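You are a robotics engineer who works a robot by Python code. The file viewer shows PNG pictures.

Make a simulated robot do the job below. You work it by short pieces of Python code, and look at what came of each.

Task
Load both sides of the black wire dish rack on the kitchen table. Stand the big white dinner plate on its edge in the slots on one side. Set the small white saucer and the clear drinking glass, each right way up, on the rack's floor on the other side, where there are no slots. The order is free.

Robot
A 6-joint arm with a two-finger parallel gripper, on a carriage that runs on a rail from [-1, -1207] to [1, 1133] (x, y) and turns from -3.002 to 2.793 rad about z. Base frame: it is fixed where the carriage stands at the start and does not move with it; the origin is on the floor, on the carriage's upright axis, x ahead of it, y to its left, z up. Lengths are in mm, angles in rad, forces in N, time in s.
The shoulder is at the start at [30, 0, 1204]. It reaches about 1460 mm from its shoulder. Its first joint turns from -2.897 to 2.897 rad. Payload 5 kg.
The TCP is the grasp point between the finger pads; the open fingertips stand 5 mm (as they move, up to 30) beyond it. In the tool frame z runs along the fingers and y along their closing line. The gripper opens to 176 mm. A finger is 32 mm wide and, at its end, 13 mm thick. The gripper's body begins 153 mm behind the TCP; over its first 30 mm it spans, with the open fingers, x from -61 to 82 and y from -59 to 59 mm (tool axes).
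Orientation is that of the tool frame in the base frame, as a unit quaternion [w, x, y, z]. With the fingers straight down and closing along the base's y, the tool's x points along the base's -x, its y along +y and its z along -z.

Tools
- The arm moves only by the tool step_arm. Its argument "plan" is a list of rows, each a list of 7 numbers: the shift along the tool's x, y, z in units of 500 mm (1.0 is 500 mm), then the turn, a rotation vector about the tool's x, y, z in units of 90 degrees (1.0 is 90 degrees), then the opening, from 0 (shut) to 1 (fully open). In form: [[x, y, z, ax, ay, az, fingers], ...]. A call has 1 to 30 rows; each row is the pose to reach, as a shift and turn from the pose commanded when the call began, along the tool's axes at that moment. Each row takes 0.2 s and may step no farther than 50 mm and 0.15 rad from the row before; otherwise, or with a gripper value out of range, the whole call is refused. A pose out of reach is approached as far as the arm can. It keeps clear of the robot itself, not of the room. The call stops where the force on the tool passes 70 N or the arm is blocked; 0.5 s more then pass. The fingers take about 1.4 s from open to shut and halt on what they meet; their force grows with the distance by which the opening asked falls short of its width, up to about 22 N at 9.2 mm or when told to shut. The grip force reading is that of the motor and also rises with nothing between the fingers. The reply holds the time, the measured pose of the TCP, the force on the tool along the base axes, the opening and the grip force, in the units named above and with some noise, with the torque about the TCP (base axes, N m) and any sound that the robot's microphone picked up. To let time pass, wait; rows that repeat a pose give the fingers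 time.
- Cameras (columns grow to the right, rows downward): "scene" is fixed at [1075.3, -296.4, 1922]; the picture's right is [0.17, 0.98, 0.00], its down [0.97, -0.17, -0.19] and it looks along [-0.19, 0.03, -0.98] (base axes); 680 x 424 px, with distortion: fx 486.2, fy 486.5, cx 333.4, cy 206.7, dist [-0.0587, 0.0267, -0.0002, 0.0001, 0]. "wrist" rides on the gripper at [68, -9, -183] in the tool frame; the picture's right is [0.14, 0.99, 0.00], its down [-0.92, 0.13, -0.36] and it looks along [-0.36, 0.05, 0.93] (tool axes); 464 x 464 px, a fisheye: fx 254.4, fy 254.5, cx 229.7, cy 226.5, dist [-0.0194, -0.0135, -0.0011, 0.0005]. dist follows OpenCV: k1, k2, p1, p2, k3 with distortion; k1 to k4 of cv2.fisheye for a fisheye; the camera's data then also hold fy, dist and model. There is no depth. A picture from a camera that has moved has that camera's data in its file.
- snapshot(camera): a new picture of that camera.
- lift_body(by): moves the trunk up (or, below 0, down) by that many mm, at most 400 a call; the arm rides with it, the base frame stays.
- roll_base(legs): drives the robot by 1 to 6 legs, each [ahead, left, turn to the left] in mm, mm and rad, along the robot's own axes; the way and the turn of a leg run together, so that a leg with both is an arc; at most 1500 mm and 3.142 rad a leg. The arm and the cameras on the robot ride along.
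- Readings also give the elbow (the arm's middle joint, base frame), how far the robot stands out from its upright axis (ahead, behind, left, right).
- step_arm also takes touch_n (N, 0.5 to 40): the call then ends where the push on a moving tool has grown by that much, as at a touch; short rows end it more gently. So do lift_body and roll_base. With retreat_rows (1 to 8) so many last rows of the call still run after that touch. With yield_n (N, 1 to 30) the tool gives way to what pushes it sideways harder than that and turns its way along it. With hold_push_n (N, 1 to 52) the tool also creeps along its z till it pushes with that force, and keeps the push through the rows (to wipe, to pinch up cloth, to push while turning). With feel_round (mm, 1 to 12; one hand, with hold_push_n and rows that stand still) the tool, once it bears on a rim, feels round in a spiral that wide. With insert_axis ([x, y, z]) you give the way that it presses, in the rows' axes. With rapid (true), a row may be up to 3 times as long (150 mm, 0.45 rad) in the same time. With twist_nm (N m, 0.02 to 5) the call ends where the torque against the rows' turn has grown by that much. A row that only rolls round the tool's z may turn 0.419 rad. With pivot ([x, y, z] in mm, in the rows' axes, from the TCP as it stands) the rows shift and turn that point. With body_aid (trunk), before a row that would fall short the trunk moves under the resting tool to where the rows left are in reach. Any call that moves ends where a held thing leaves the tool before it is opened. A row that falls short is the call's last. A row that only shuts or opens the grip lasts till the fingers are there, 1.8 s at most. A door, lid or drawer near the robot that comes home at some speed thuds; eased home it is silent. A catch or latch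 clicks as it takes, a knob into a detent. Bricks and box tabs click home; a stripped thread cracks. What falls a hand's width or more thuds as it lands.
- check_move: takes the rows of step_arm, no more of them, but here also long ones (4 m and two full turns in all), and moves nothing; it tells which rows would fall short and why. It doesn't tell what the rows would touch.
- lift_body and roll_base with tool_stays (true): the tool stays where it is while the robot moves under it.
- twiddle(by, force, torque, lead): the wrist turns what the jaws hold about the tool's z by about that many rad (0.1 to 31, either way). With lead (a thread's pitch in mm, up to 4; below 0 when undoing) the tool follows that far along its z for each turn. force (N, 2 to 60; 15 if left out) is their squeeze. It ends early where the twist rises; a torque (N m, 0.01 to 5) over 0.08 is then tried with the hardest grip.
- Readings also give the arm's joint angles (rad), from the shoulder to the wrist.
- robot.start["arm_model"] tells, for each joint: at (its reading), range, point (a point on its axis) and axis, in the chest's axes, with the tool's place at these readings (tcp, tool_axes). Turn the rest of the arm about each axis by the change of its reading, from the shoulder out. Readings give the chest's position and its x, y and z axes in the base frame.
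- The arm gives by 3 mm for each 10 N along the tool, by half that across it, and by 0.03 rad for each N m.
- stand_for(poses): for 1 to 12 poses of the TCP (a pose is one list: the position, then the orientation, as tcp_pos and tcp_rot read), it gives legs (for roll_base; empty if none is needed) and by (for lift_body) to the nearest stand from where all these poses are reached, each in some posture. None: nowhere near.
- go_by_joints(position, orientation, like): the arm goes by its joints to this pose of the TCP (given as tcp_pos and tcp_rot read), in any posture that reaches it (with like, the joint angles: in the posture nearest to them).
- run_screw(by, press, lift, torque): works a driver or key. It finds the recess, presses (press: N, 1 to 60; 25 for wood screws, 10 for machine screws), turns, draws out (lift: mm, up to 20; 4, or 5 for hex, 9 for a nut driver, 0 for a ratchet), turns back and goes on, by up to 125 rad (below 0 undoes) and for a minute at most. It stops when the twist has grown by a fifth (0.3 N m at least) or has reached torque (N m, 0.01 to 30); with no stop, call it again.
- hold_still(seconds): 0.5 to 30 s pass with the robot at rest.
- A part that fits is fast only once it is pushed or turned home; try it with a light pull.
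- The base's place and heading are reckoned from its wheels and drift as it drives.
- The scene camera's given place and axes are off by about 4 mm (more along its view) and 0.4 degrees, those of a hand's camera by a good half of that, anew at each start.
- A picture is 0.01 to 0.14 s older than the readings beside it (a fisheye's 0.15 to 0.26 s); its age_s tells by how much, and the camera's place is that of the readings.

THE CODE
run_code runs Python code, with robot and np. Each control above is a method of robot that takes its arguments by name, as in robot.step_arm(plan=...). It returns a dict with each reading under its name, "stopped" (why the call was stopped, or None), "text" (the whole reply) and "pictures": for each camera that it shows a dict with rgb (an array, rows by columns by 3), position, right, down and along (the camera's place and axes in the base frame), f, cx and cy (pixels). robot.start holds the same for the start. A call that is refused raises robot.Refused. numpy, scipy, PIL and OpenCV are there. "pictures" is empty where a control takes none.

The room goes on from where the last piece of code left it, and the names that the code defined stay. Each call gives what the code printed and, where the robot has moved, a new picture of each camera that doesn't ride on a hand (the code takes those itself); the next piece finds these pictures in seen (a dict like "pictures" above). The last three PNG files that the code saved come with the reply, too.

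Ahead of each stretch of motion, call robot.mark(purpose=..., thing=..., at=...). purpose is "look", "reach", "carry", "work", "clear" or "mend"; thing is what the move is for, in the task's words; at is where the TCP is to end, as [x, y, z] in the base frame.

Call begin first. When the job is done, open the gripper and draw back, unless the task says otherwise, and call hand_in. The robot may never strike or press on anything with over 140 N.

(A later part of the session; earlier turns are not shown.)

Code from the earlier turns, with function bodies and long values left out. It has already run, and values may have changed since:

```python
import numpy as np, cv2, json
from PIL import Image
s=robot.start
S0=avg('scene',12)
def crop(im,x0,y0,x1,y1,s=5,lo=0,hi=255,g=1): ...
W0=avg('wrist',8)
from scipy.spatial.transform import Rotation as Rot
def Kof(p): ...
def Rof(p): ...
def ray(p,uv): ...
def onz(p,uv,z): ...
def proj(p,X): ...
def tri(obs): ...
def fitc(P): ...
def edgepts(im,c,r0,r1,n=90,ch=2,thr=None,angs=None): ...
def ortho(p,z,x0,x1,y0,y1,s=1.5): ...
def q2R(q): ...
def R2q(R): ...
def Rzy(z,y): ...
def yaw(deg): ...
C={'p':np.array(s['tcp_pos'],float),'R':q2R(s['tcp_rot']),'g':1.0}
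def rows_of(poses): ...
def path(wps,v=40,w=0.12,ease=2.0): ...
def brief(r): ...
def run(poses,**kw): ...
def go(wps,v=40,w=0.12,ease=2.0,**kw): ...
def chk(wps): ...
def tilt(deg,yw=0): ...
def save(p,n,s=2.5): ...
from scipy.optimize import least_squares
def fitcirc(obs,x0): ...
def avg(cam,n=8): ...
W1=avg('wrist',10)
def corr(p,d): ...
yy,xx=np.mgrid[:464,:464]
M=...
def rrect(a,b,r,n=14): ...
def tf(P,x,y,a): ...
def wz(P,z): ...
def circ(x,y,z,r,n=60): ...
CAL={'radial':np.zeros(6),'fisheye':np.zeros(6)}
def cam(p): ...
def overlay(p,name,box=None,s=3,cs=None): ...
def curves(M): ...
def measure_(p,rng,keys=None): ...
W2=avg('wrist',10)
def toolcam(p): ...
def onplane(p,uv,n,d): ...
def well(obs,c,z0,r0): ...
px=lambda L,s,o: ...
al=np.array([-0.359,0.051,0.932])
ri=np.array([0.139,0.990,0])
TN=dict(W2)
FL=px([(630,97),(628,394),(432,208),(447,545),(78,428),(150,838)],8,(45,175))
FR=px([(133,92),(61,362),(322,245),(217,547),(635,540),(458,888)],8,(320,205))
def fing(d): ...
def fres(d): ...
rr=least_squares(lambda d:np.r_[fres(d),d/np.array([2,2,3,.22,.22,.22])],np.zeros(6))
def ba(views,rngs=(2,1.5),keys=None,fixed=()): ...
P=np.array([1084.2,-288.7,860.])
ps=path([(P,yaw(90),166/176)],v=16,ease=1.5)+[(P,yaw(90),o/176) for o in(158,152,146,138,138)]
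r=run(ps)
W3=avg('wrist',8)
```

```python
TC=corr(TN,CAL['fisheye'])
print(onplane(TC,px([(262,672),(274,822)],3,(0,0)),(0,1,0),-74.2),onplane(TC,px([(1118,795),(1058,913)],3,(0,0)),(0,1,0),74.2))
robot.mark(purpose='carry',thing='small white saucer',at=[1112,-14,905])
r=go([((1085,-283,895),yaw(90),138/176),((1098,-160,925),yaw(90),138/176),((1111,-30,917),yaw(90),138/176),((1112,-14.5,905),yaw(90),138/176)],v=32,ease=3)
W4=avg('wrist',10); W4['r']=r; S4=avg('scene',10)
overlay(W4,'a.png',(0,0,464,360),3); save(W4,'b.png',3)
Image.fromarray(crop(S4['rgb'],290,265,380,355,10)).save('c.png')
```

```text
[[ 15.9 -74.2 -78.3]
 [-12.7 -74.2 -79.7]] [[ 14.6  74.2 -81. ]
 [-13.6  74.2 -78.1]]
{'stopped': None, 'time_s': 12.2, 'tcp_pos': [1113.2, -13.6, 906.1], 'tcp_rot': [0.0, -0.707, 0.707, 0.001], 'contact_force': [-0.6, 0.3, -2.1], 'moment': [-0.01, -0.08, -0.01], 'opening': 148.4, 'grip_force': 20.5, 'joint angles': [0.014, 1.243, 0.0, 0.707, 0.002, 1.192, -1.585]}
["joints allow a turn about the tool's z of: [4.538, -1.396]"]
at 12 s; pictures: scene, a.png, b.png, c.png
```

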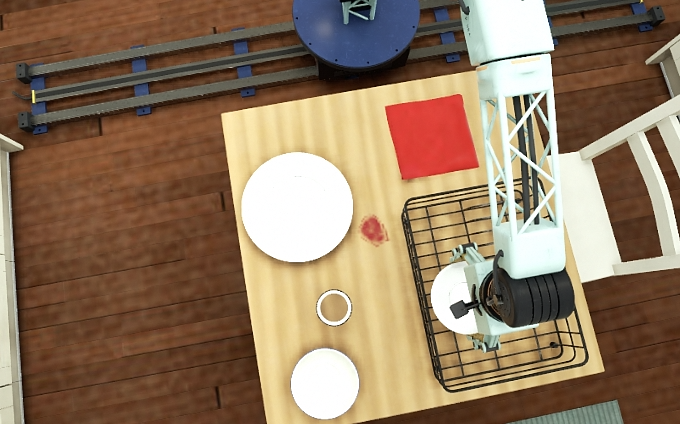

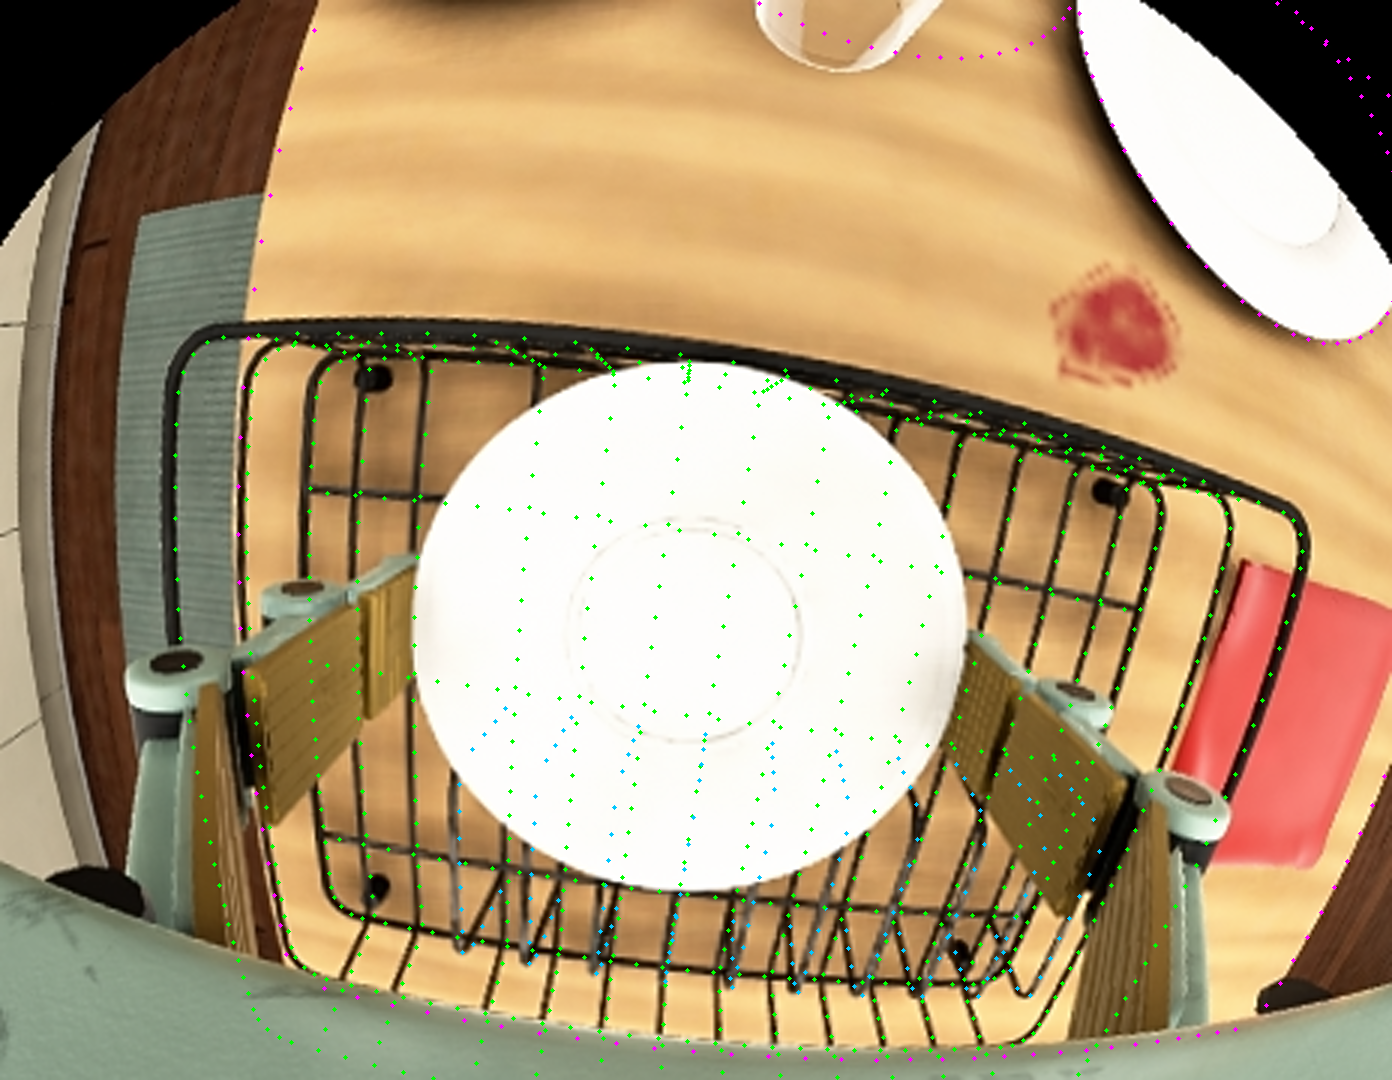

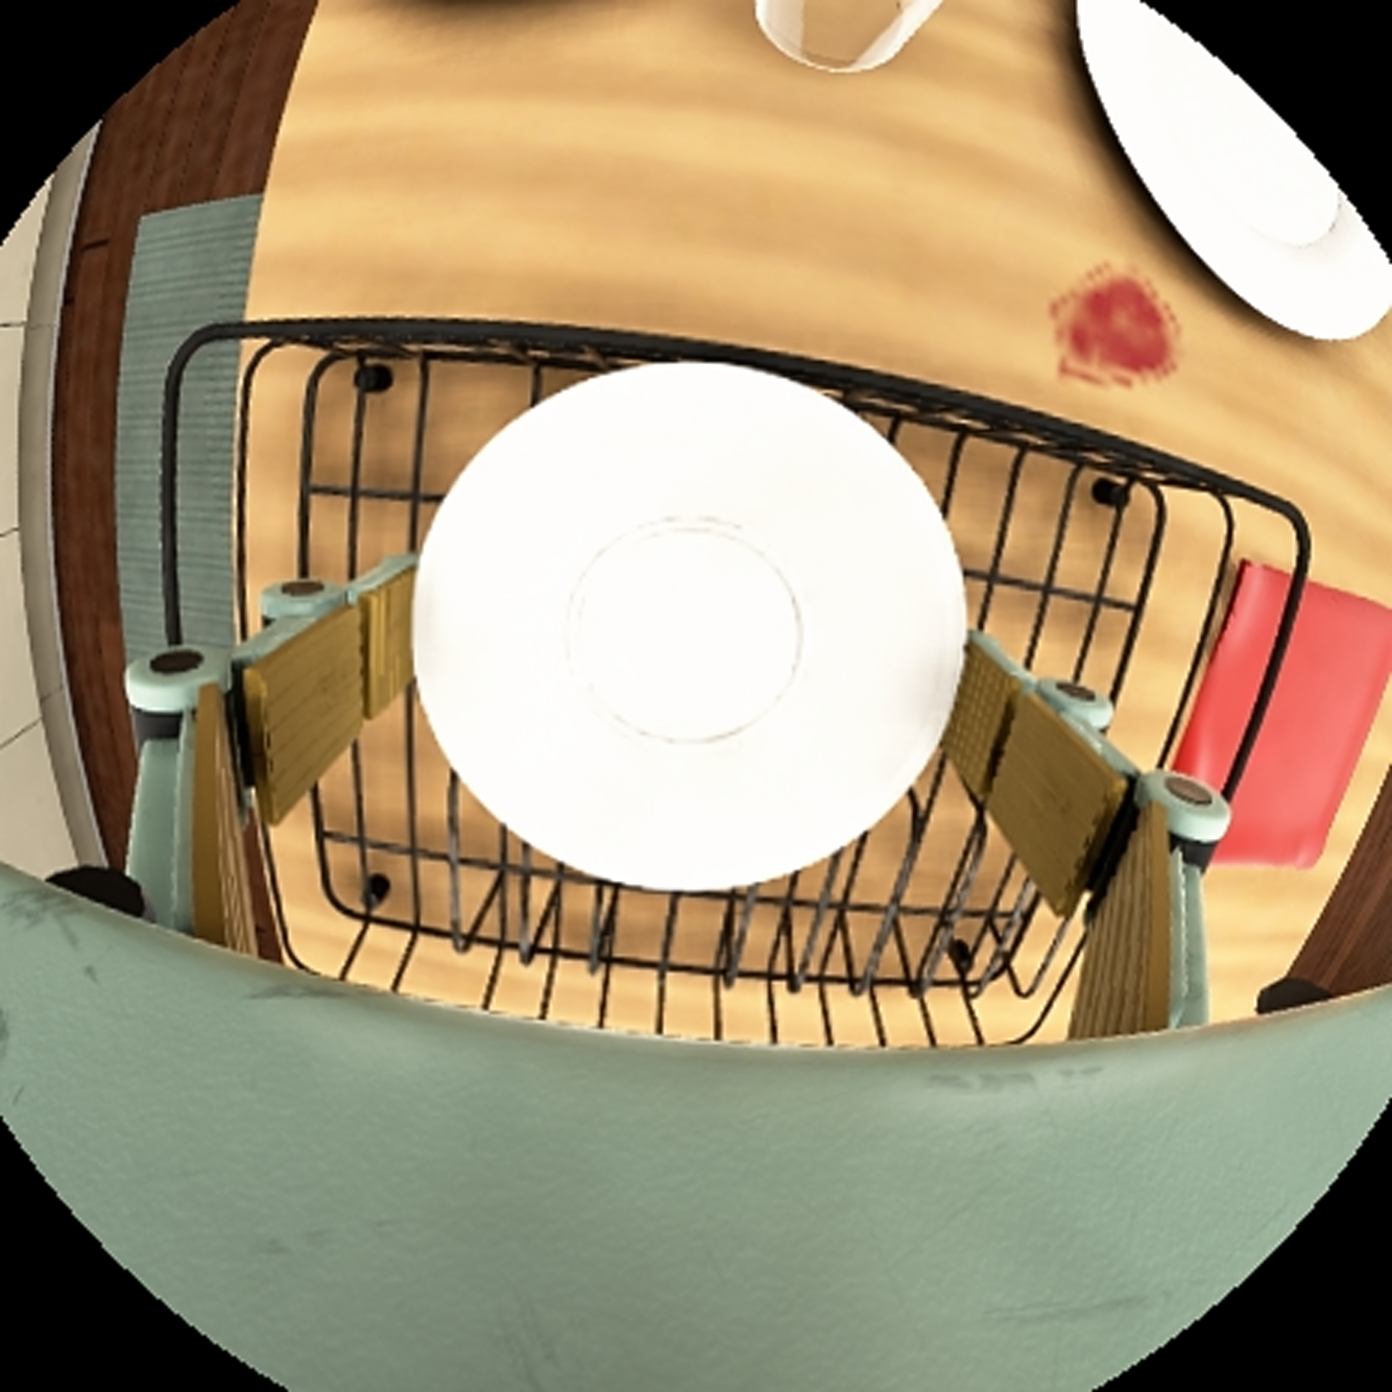

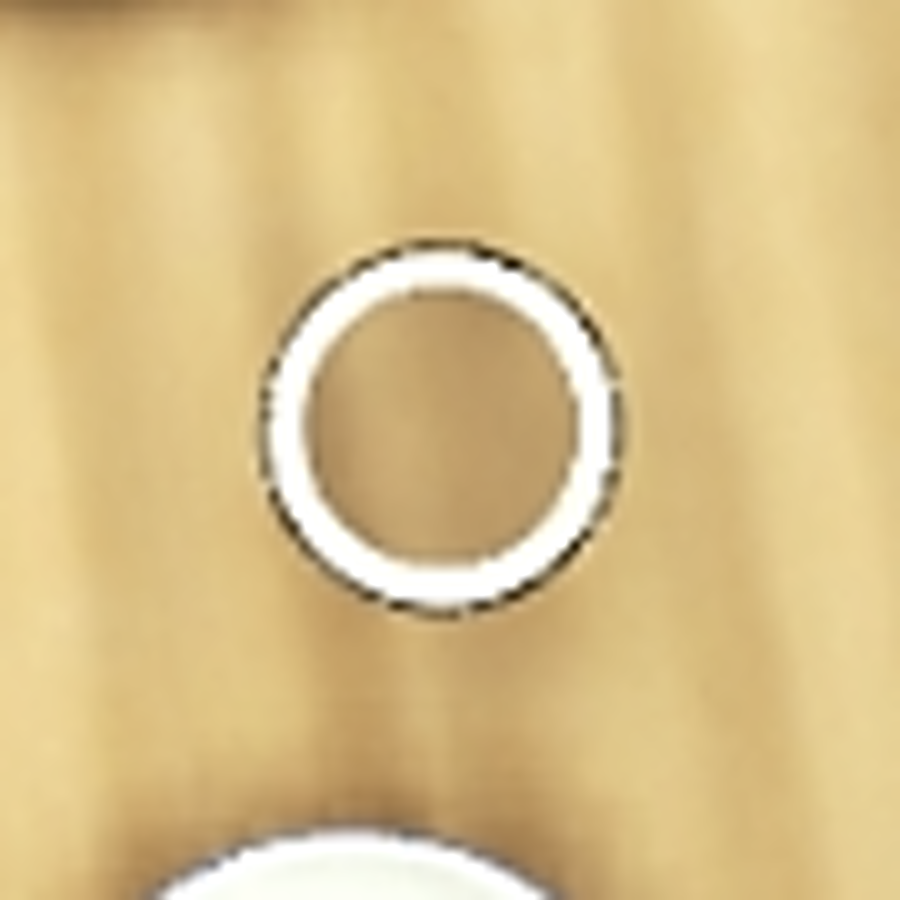

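```python
def mkmask(polys,circles=()):
    m=np.zeros((464,464),np.uint8)
    base=[(0,840),(215,915),(500,990),(800,1035),(1110,1015),(1290,960),(1392,950),(1392,1392),(0,1392)]
    for poly in list(polys)+[base]: cv2.fillPoly(m,[(np.array(poly)/3).astype(np.int32)],1)
    for c,ax in circles: cv2.ellipse(m,(c[0]//3,c[1]//3),(ax[0]//3,ax[1]//3),0,0,360,1,-1)
    m[np.hypot(xx-229.7,yy-226.5)>262]=1; return m
fg=[[(110,900),(112,640),(250,570),(425,540),(425,700),(275,840),(275,960)],[(930,750),(955,615),(1120,675),(1245,790),(1225,1030),(1055,1040),(1050,930)]]
W3['mask']=mkmask(fg); W3['skip']=('t2','cs')
W4['mask']=mkmask(fg,[((690,626),(290,278))]); W4['skip']=('cs','t2')
V=[S0,W0,W1,W2,W3,W4]
ba(V,(3,2,1.5))
overlay(W4,'a.png',(0,80,464,360),4)
e=edgepts(W4['rgb'],(229.5,208.5),80,100,thr=200,n=90)
for rad in (74.8,):
    def f(x):
        n=np.array([x[3],x[4],1.]); Pp=onplane(cam(W4),e,n,n@x[:3]); return np.linalg.norm(Pp-x[:3],axis=1)-rad-0.3
    rr=least_squares(f,[1112,-14,900,0,0],loss='soft_l1',f_scale=.3); print(np.round(rr.x,3).tolist(),rr.fun.std())
def toolpose(p):
    q=cam(p); TC=corr(TN,CAL['fisheye']); R=Rof(q)@Rof(TC).T; return q['position']-R@TC['position'],Rot.from_matrix(R)
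tp,tR=toolpose(W4); print(tp,np.degrees((tR*C['R'].inv()).as_rotvec()))
```

```text
3 [766, 47, 351, 311, 157, 271] 83.8 [0.32, 0.52]
2 [773, 48, 356, 306, 150, 271] 73.6 [0.35, 0.56]
1.5 [773, 48, 356, 305, 150, 271] 73.4 [0.33, 0.54]
tz=744.2(1.3) tx=950.8(0.7) ty=-87.4(0.8) ta=-0.1(0.1) thx=399.3(0.8) thy=399.4(0.9) px=832.6(0.6) py=-332.6(0.6) pz=772.2(1.2) pr=134.3(0.4) sx=1084.4(0.6) sy=-289.0(0.5) sz=856.8(1.1) sr=74.6(0.3) bx=1240.8(0.8) by=-338.3(0.7) bz=814.9(1.3) br=73.4(0.3) rx=1091.4(0.8) ry=62.7(0.9) ra=-0.1(0.1) a0=201.9(0.4) b0=151.6(0.4) z0=767.8(1.2) a1=205.6(0.4) b1=155.5(0.5) z1=819.8(1.2) a2=207.3(0.5) b2=157.1(0.4) z2=868.2(1.1) cr=18.3(0.6) u0=-175.4(0.4) du=30.1(0.1) u10=145.4(0.4) u11=175.4(0.4) zc=768.1(1.2) v0=-88.0(0.5) v1=-2.9(0.5) v2=99.7(0.6) zl=764.6(1.3) l0=-2.4(2.3) l1=-3.5(2.3) l2=98.9(1.9) l3=99.8(1.8) lz=842.6(1.3) ll=6.1(0.2)
{'radial': [4.32, 2.18, 0.69, 0.28, 0.3, 0.42], 'fisheye': [-0.29, 2.9, 0.94, 0.17, 0.08, 0.02]} [[0.28, 0.22, 0.05, -0.09, 0.14, -0.04], [-0.06, -1.0, 0.4, 0.46, 0.12, -0.13], [-0.82, 0.32, -1.54, -0.24, 0.02, 0.26], [0.35, -0.47, 0.01, -0.12, -0.16, -0.06], [0.57, 0.31, 0.83, -0.07, 0.07, 0.04]]
[1113.725, -14.507, 900.716, -0.005, 0.003] 0.32287641203036943
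[1113.6  -14.9  904.9] [ 0.1  0.  -0. ]
at 12 s; pictures: a.png
```

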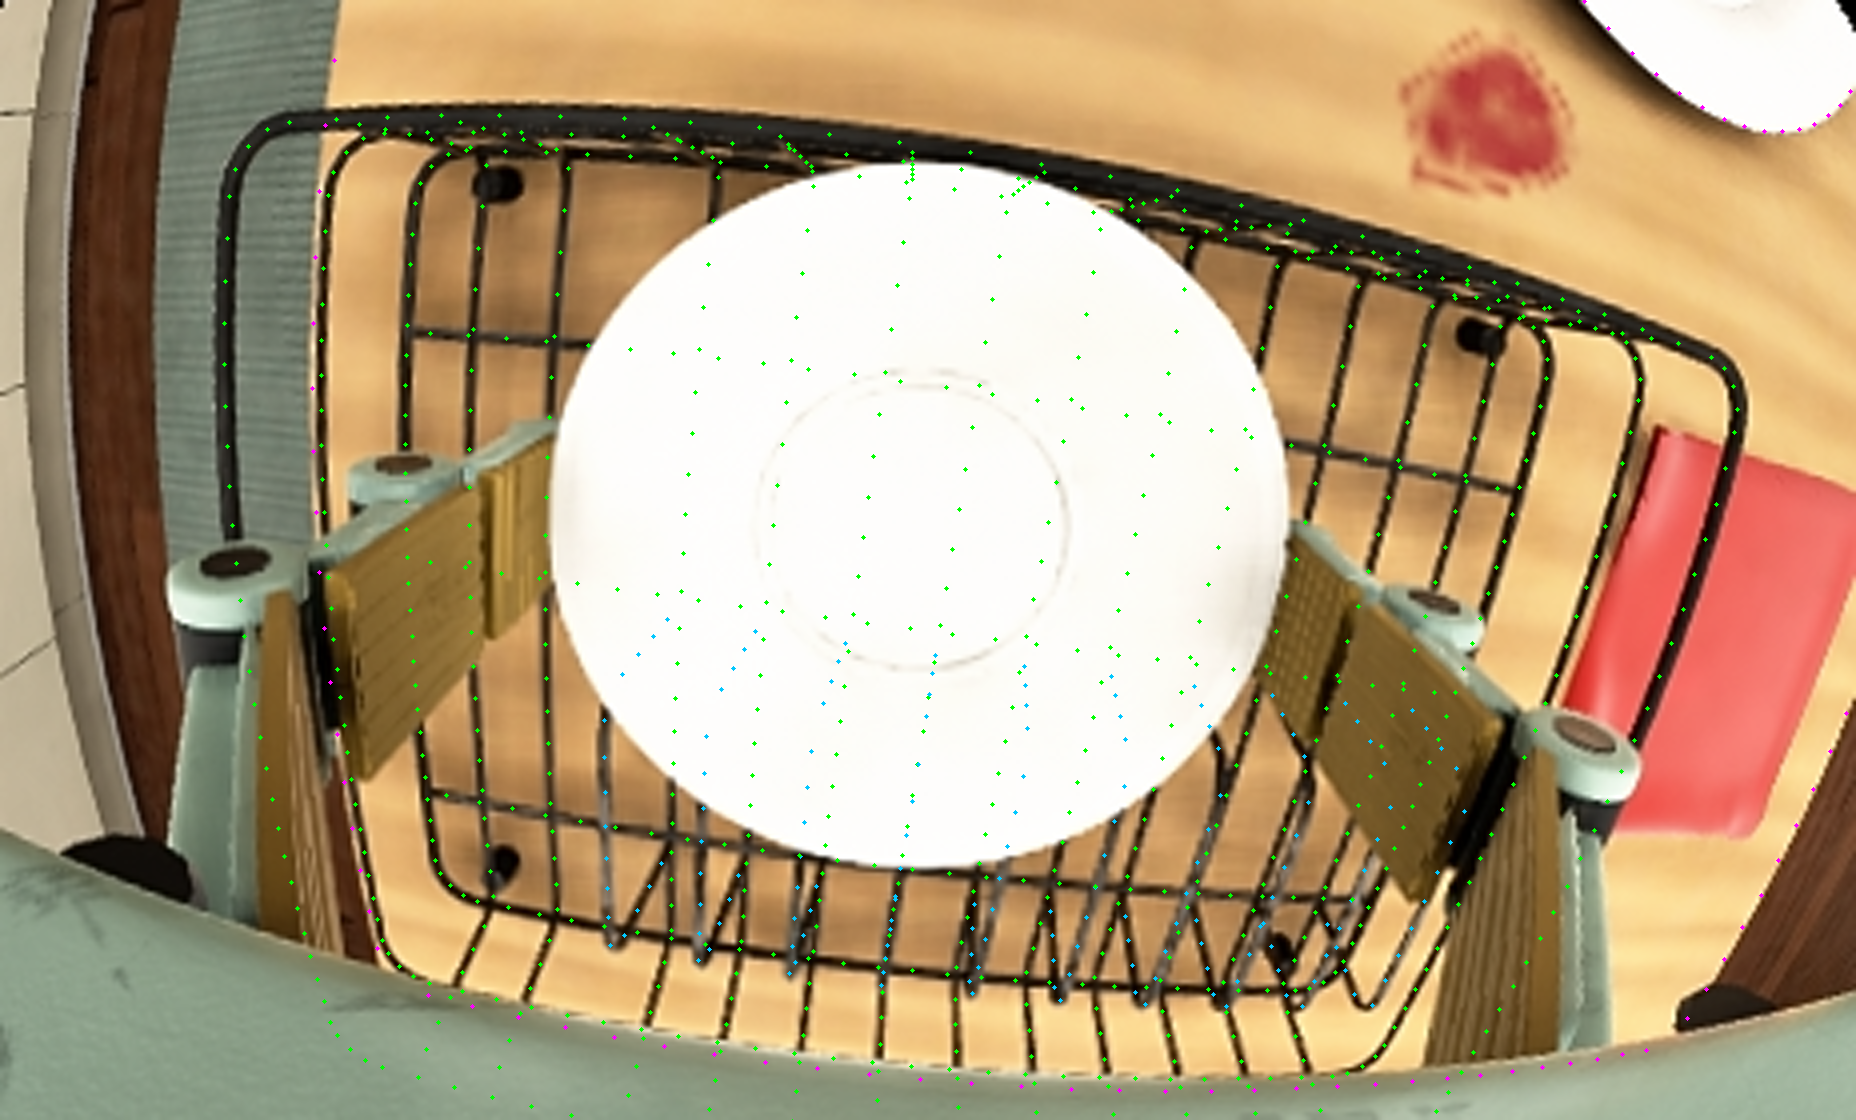

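```python
robot.mark(purpose='carry',thing='small white saucer',at=[1111,-15.6,793])
g=138/176
r=go([((1112,-14.6,868),yaw(90),g),((1112,-15.5,854),yaw(90),g)],v=16,ease=1.5)
r=go([((1111.8,-15.7,822),yaw(90),g),((1110.8,-15.3,788),yaw(90),g)],v=5,ease=1,touch_n=3.5)
W5=avg('wrist',8); W5['r']=r
overlay(W5,'a.png',(0,0,464,360),3)
```

```text
{'stopped': None, 'time_s': 13.6, 'tcp_pos': [1112.4, -16.0, 855.2], 'tcp_rot': [0.001, -0.707, 0.708, 0.001], 'contact_force': [0.6, 0.3, -1.1], 'moment': [-0.04, -0.02, 0.03], 'opening': 148.4, 'grip_force': 21.0, 'joint angles': [0.014, 1.29, 0.0, 0.709, 0.003, 1.145, -1.587]}
["joints allow a turn about the tool's z of: [4.538, -1.396]"]
{'stopped': "stopped in row 14: the force on the tool changed by as much as was asked; the commanded pose now lies on the row's line, as far along as the tool got", 'time_s': 16.9, 'tcp_pos': [1111.9, -15.1, 801.1], 'tcp_rot': [0.001, -0.707, 0.708, 0.001], 'contact_force': [0.2, 0.5, -1.2], 'moment': [0.06, 0.0, 0.01], 'opening': 148.4, 'grip_force': 20.0, 'joint angles': [0.014, 1.34, 0.0, 0.703, 0.003, 1.098, -1.587]}
["joints allow a turn about the tool's z of: [4.538, -1.396]", "stopped in row 14: the force on the tool changed by as much as was asked; the commanded pose now lies on the row's line, as far along as the tool got"]
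at 17 s; pictures: scene, a.png
```

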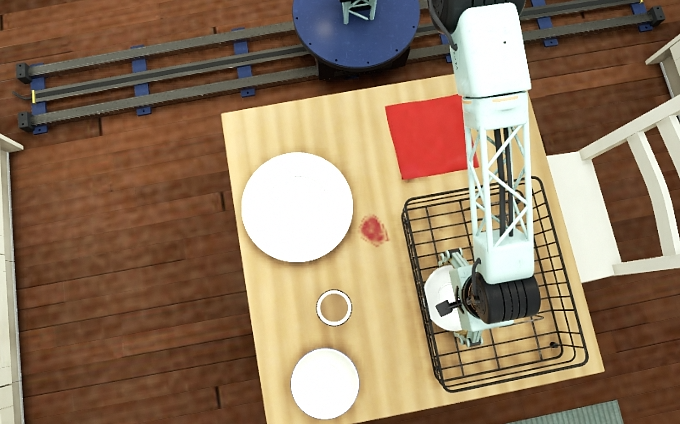

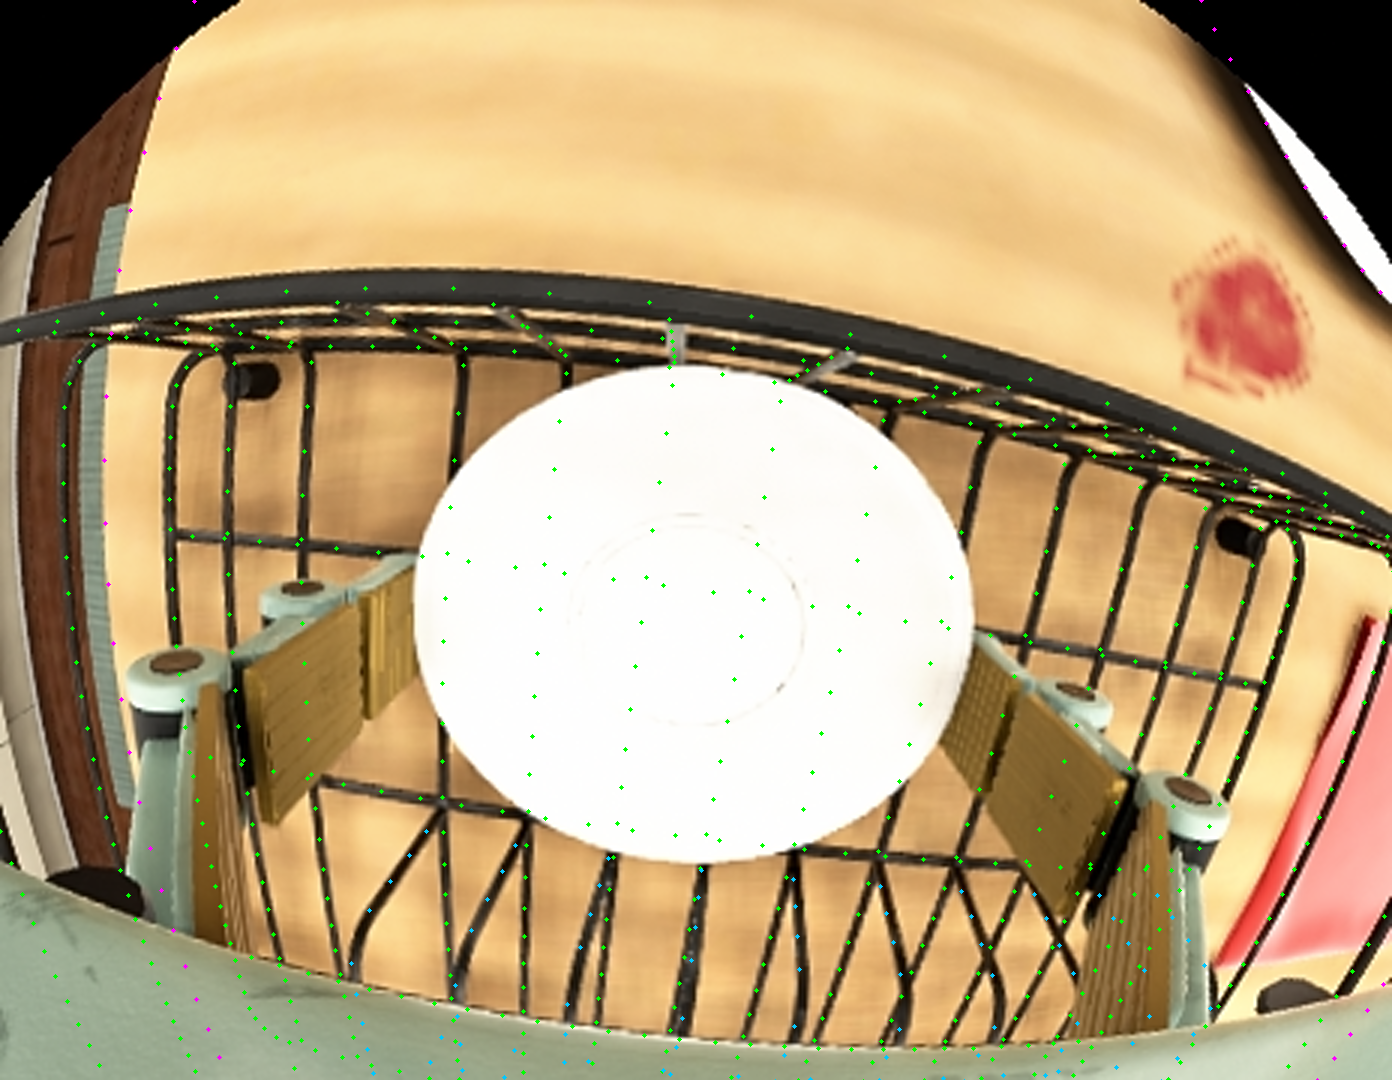

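```python
W5['mask']=mkmask(fg,[((692,614),(292,262))]); W5['skip']=('cs','t2','cb')
V.append(W5); ba(V,(3,1.5))
def fitdisc(p,e,rad,x0):
    def f(x):
        n=np.array([x[3],x[4],1.]); Pp=onplane(cam(p),e,n,n@x[:3]); return np.linalg.norm(Pp-x[:3],axis=1)-rad
    rr=least_squares(f,x0,loss='soft_l1',f_scale=.3); print(np.round(rr.x,3).tolist(),rr.fun.std()); return rr.x
e=edgepts(W5['rgb'],(230.5,204),75,100,thr=200,n=90)
for t in(-.2,.2): fitdisc(W5,e,75.1,[1112,-14,797,0,t])
print(toolpose(W5)[0])
Image.fromarray(crop(W5['rgb'],120,80,345,350,6)).save('a.png')
```

```text
3 [768, 48, 354, 308, 150, 272, 159] 91.5 [0.34, 0.54]
1.5 [774, 48, 357, 305, 150, 272, 151] 82.8 [0.34, 0.54]
tz=744.6(1.2) tx=950.7(0.6) ty=-87.4(0.7) ta=-0.1(0.1) thx=399.2(0.7) thy=399.3(0.8) px=832.6(0.6) py=-332.6(0.6) pz=772.3(1.1) pr=134.3(0.4) sx=1084.4(0.5) sy=-288.9(0.5) sz=857.0(1.1) sr=74.6(0.3) bx=1240.7(0.7) by=-338.1(0.6) bz=815.1(1.2) br=73.4(0.3) rx=1091.2(0.6) ry=62.7(0.8) ra=-0.1(0.1) a0=201.8(0.4) b0=151.5(0.3) z0=768.0(1.1) a1=205.5(0.4) b1=155.4(0.4) z1=820.1(1.1) a2=207.3(0.4) b2=157.1(0.4) z2=868.4(1.1) cr=18.2(0.6) u0=-175.4(0.3) du=30.1(0.1) u10=145.4(0.3) u11=175.4(0.4) zc=768.4(1.1) v0=-87.8(0.4) v1=-3.0(0.5) v2=99.8(0.6) zl=764.6(1.3) l0=-3.4(0.9) l1=-3.8(0.9) l2=99.1(1.9) l3=99.6(1.7) lz=842.9(1.2) ll=5.9(0.2)
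{'radial': [4.2, 2.0, 0.82, 0.27, 0.31, 0.4], 'fisheye': [-0.28, 2.84, 0.94, 0.15, 0.08, -0.0]} [[0.31, 0.24, 0.06, -0.09, 0.15, -0.04], [-0.04, -0.95, 0.37, 0.47, 0.13, -0.12], [-0.79, 0.41, -1.61, -0.24, 0.03, 0.26], [0.42, -0.36, -0.06, -0.12, -0.15, -0.07], [0.73, 0.45, 0.73, -0.06, 0.09, 0.04], [-0.24, -0.41, 0.26, -0.04, -0.05, -0.04]]
[1112.557, -15.072, 795.815, 0.013, 0.196] 0.2844431891019506
[1112.557, -15.072, 795.815, 0.013, 0.196] 0.2844431877534426
[1112.5  -15.6  799.7]
at 17 s; pictures: a.png
```

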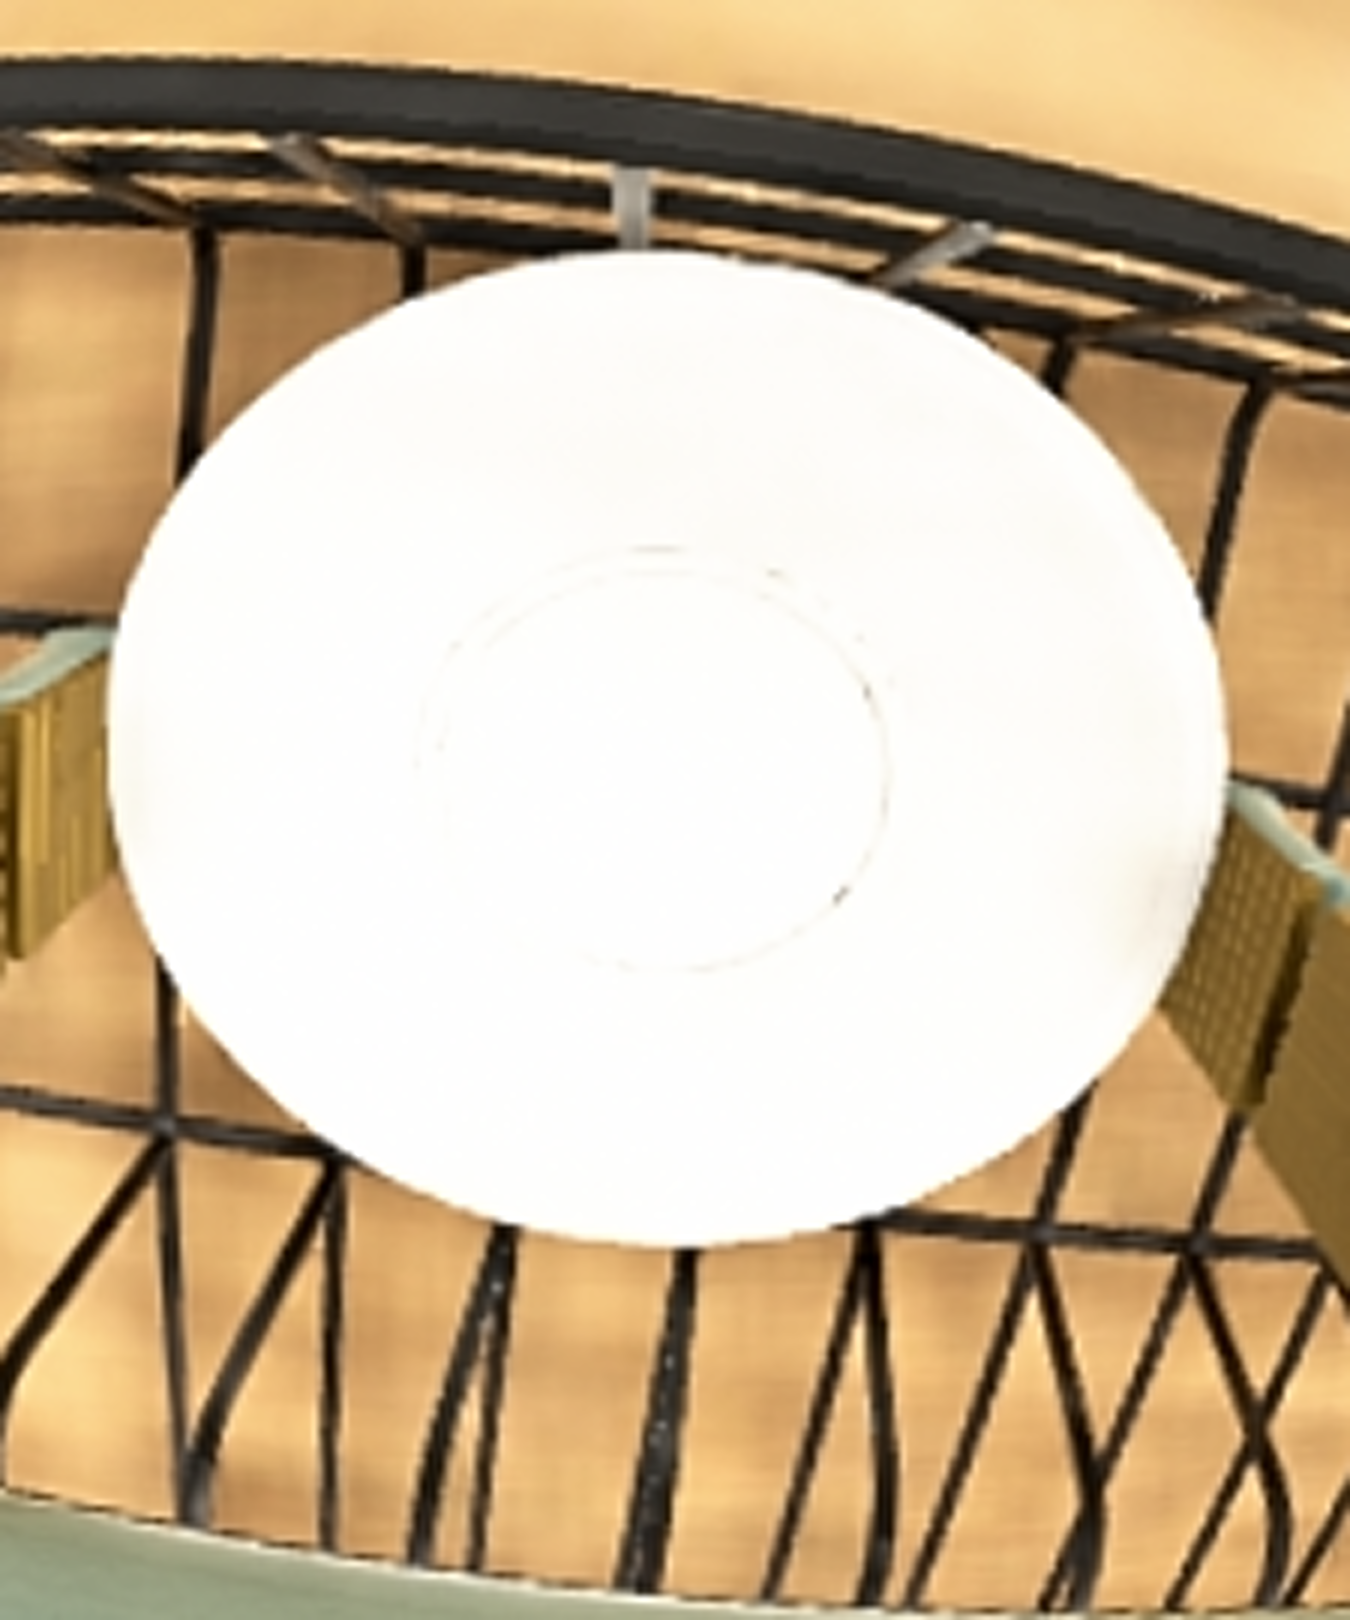

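```python
C.update(p=np.array([1111.1,-15.4,800.0]),R=yaw(90))
RX=lambda d: Rot.from_euler('x',d,degrees=True)
robot.mark(purpose='carry',thing='small white saucer',at=[1111,-16,793])
r=go([((1111.0,-16.0,795),RX(11)*yaw(90),g),((1111.0,-16.0,790),RX(11)*yaw(90),g)],v=2,w=0.035,ease=1,touch_n=5)
W6=avg('wrist',8); W6['r']=r
W6['mask']=W4['mask']; W6['skip']=('cs','t2','cb','cp')
def locate(p,rngs=(4,2,1.5),keys=('w',)):
    for rng in rngs:
        ob=measure_(p,rng,keys); cs=curves(M)
        A=np.array([cs[k][i] for k,i,_,_ in ob]); xy=np.array([a[2] for a in ob]); nn=np.array([a[3] for a in ob])
        def f(d):
            e=((proj(corr(p,CAL[p['model']]+d),A)-xy)*nn).sum(1)/0.4
            return np.r_[np.sign(e)*np.sqrt(np.log1p(e*e))*0.6,d/np.array([.8,.8,.6,.2,.2,.2])]
        rr=least_squares(f,p.get('dd',np.zeros(6))+1e-3); p['dd']=rr.x
    print('loc',len(ob),round(rr.cost,1),np.round(rr.x,2).tolist())
locate(W6)
e=edgepts(W6['rgb'],(230,207),75,100,thr=200,n=90)
fitdisc(W6,e,75.1,[1112,-14,790,0,0]); print(toolpose(W6)[0])
overlay(W6,'a.png',(0,0,464,360),3)
```

```text
{'stopped': "stopped in row 4: the force on the tool changed by as much as was asked; the commanded pose now lies on the row's line, as far along as the tool got", 'time_s': 18.2, 'tcp_pos': [1111.7, -15.2, 800.7], 'tcp_rot': [-0.017, 0.708, -0.705, -0.02], 'contact_force': [-0.6, 2.1, -1.1], 'moment': [-0.03, -0.03, -0.03], 'opening': 148.4, 'grip_force': 19.8, 'joint angles': [0.03, 1.346, 0.0, 0.695, 0.059, 1.107, -1.632]}
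["joints allow a turn about the tool's z of: [4.538, -1.396]", "stopped in row 4: the force on the tool changed by as much as was asked; the commanded pose now lies on the row's line, as far along as the tool got"]
loc 144 9.9 [-0.57, 0.75, 1.18, -0.11, -0.18, -0.03]
[1112.595, -14.138, 795.731, 0.021, 0.171] 0.26049228265091096
[1112.5  -15.   799.4]
at 18 s; pictures: scene, a.png
```

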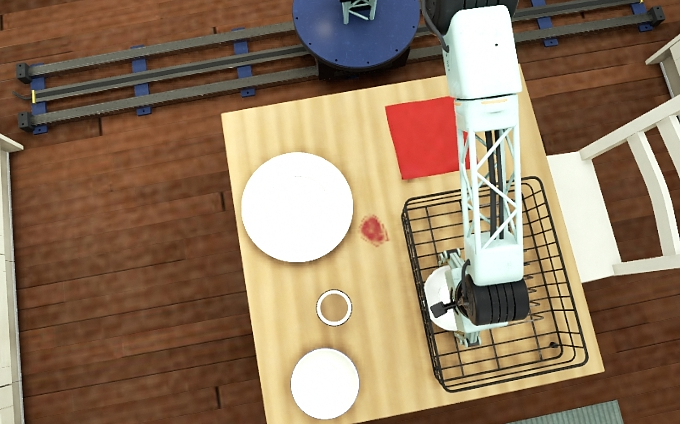

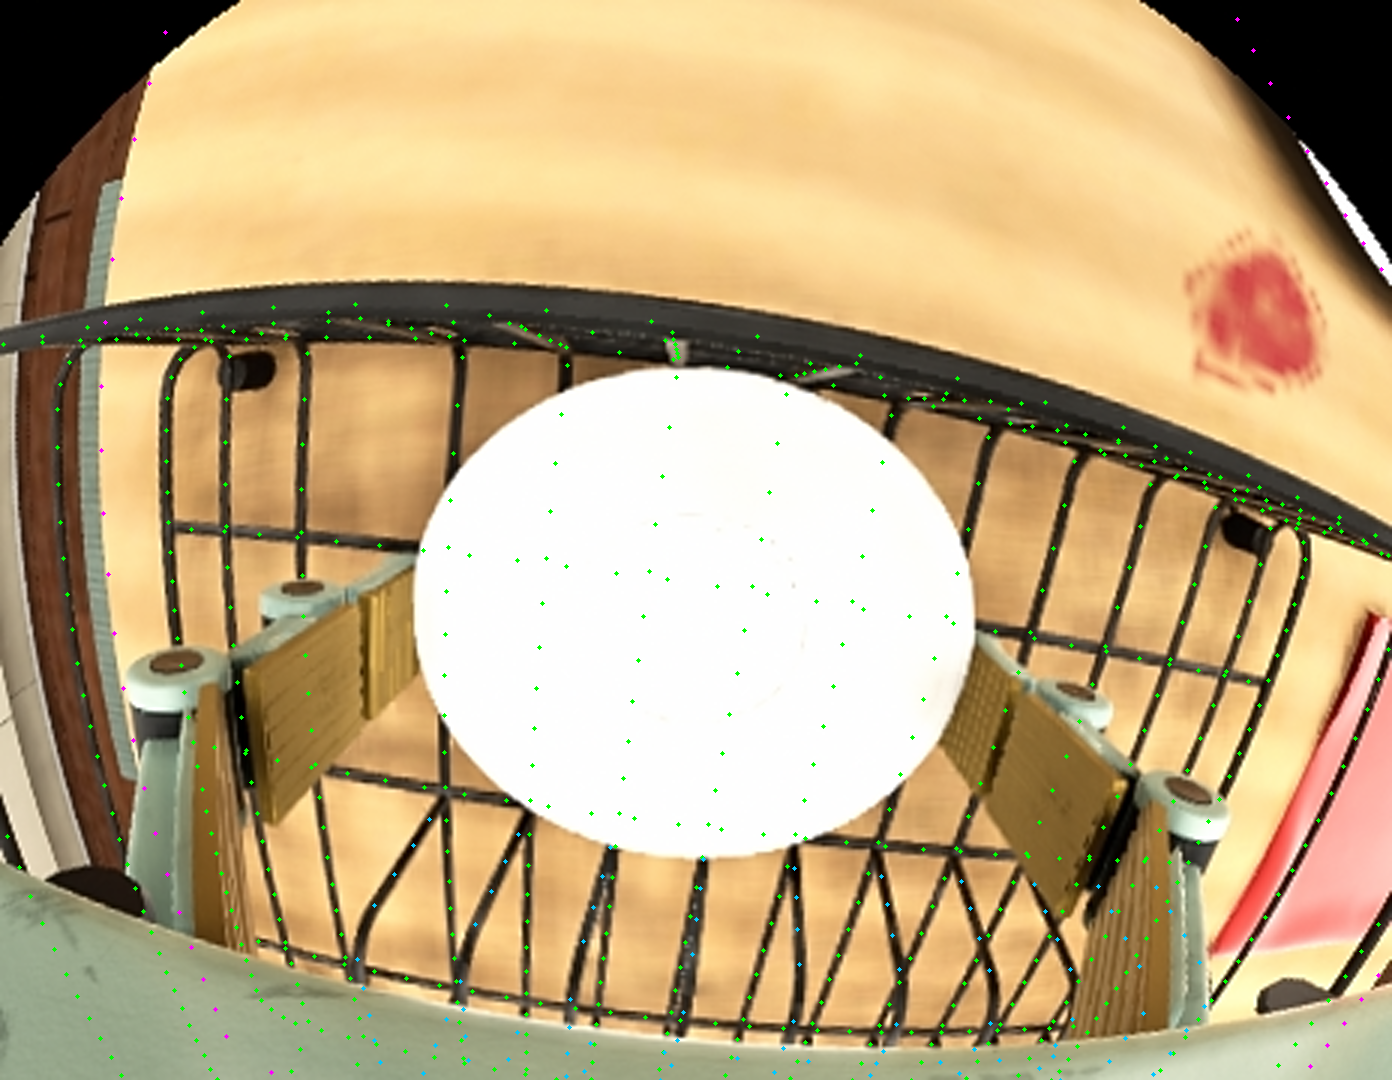

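```python
M.update(wb=151.5,wt=157.0)
_cv2=curves
def curves(M):
    c=_cv2(M); T=lambda P: tf(P,M['rx'],M['ry'],M['ra'])
    us=[M['u0']+i*M['du'] for i in range(10)]+[M['u10'],M['u11']]
    for i,u in enumerate(us):
        for sg in(-1,1): c['w_v%d_%d'%(i,sg)]=T(np.linspace((u,sg*M['wb'],M['z0']),(u,sg*M['wt'],M['z2']),14)[1:-1])
        if i<10:
            c['w_la%d'%i]=T(np.linspace((u+M['lo'],M['l0'],M['zc']),(u+M['ll'],M['l1'],M['lz']),12)[1:-2])
            c['w_lb%d'%i]=T(np.linspace((u+M['lo'],M['l3'],M['zc']),(u+M['ll'],M['l2'],M['lz']),12)[1:-2])
    return c
M['lo']=0.
V.append(W6); ba(V,(2,1.5))
for p in(W5,W6):
    e=edgepts(p['rgb'],(230,205),75,100,thr=200,n=90); fitdisc(p,e,75.1,[1112,-14,790,0,0])
overlay(W5,'a.png',(100,80,380,350),6)
Image.fromarray(crop(W2['rgb'],70,275,340,355,7)).save('b.png')
Image.fromarray(crop(W5['rgb'],0,80,464,210,4,hi=140)).save('c.png')
```

```text
2 [807, 48, 380, 309, 152, 303, 177, 174] 89.0 [0.34, 0.54]
1.5 [807, 48, 386, 311, 150, 303, 176, 175] 86.9 [0.35, 0.56]
tz=744.9(1.2) tx=950.6(0.5) ty=-87.9(0.6) ta=-0.1(0.1) thx=398.7(0.7) thy=398.8(0.7) px=832.7(0.6) py=-332.8(0.6) pz=772.6(1.1) pr=134.1(0.4) sx=1084.2(0.5) sy=-289.1(0.5) sz=857.2(1.1) sr=74.5(0.3) bx=1240.3(0.7) by=-338.3(0.6) bz=815.4(1.2) br=73.2(0.3) rx=1090.9(0.6) ry=62.0(0.7) ra=-0.1(0.1) a0=201.5(0.4) b0=151.5(0.3) z0=768.5(1.1) a1=205.3(0.4) b1=155.2(0.4) z1=820.5(1.1) a2=207.0(0.4) b2=157.1(0.4) z2=868.7(1.1) cr=18.5(0.6) u0=-175.2(0.3) du=30.0(0.1) u10=145.3(0.3) u11=175.3(0.3) zc=768.8(1.1) v0=-87.6(0.3) v1=-2.9(0.4) v2=99.8(0.6) zl=764.9(1.2) l0=-3.4(0.5) l1=-3.5(0.5) l2=99.2(1.4) l3=99.7(1.3) lz=843.1(1.2) ll=5.9(0.2) wb=150.2(0.4) wt=157.0(0.6) lo=-0.2(0.2)
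{'radial': [3.71, 2.22, 1.91, 0.28, 0.32, 0.4], 'fisheye': [-0.24, 2.78, 1.06, 0.14, 0.06, -0.01]} [[0.34, 0.29, 0.07, -0.12, 0.16, -0.01], [-0.13, -0.92, 0.4, 0.47, 0.13, -0.12], [-0.66, 0.43, -1.65, -0.21, 0.06, 0.27], [0.52, -0.33, -0.15, -0.09, -0.13, -0.06], [1.0, 0.06, 0.42, -0.05, 0.1, 0.03], [-0.05, -0.68, -0.14, -0.02, -0.02, -0.04], [-0.57, 0.62, 0.85, -0.08, -0.11, -0.05]]
[1112.332, -15.501, 796.044, 0.015, 0.197] 0.29435202545525363
[1112.41, -14.505, 795.735, 0.02, 0.172] 0.2588107011508569
at 18 s; pictures: a.png, b.png, c.png
```

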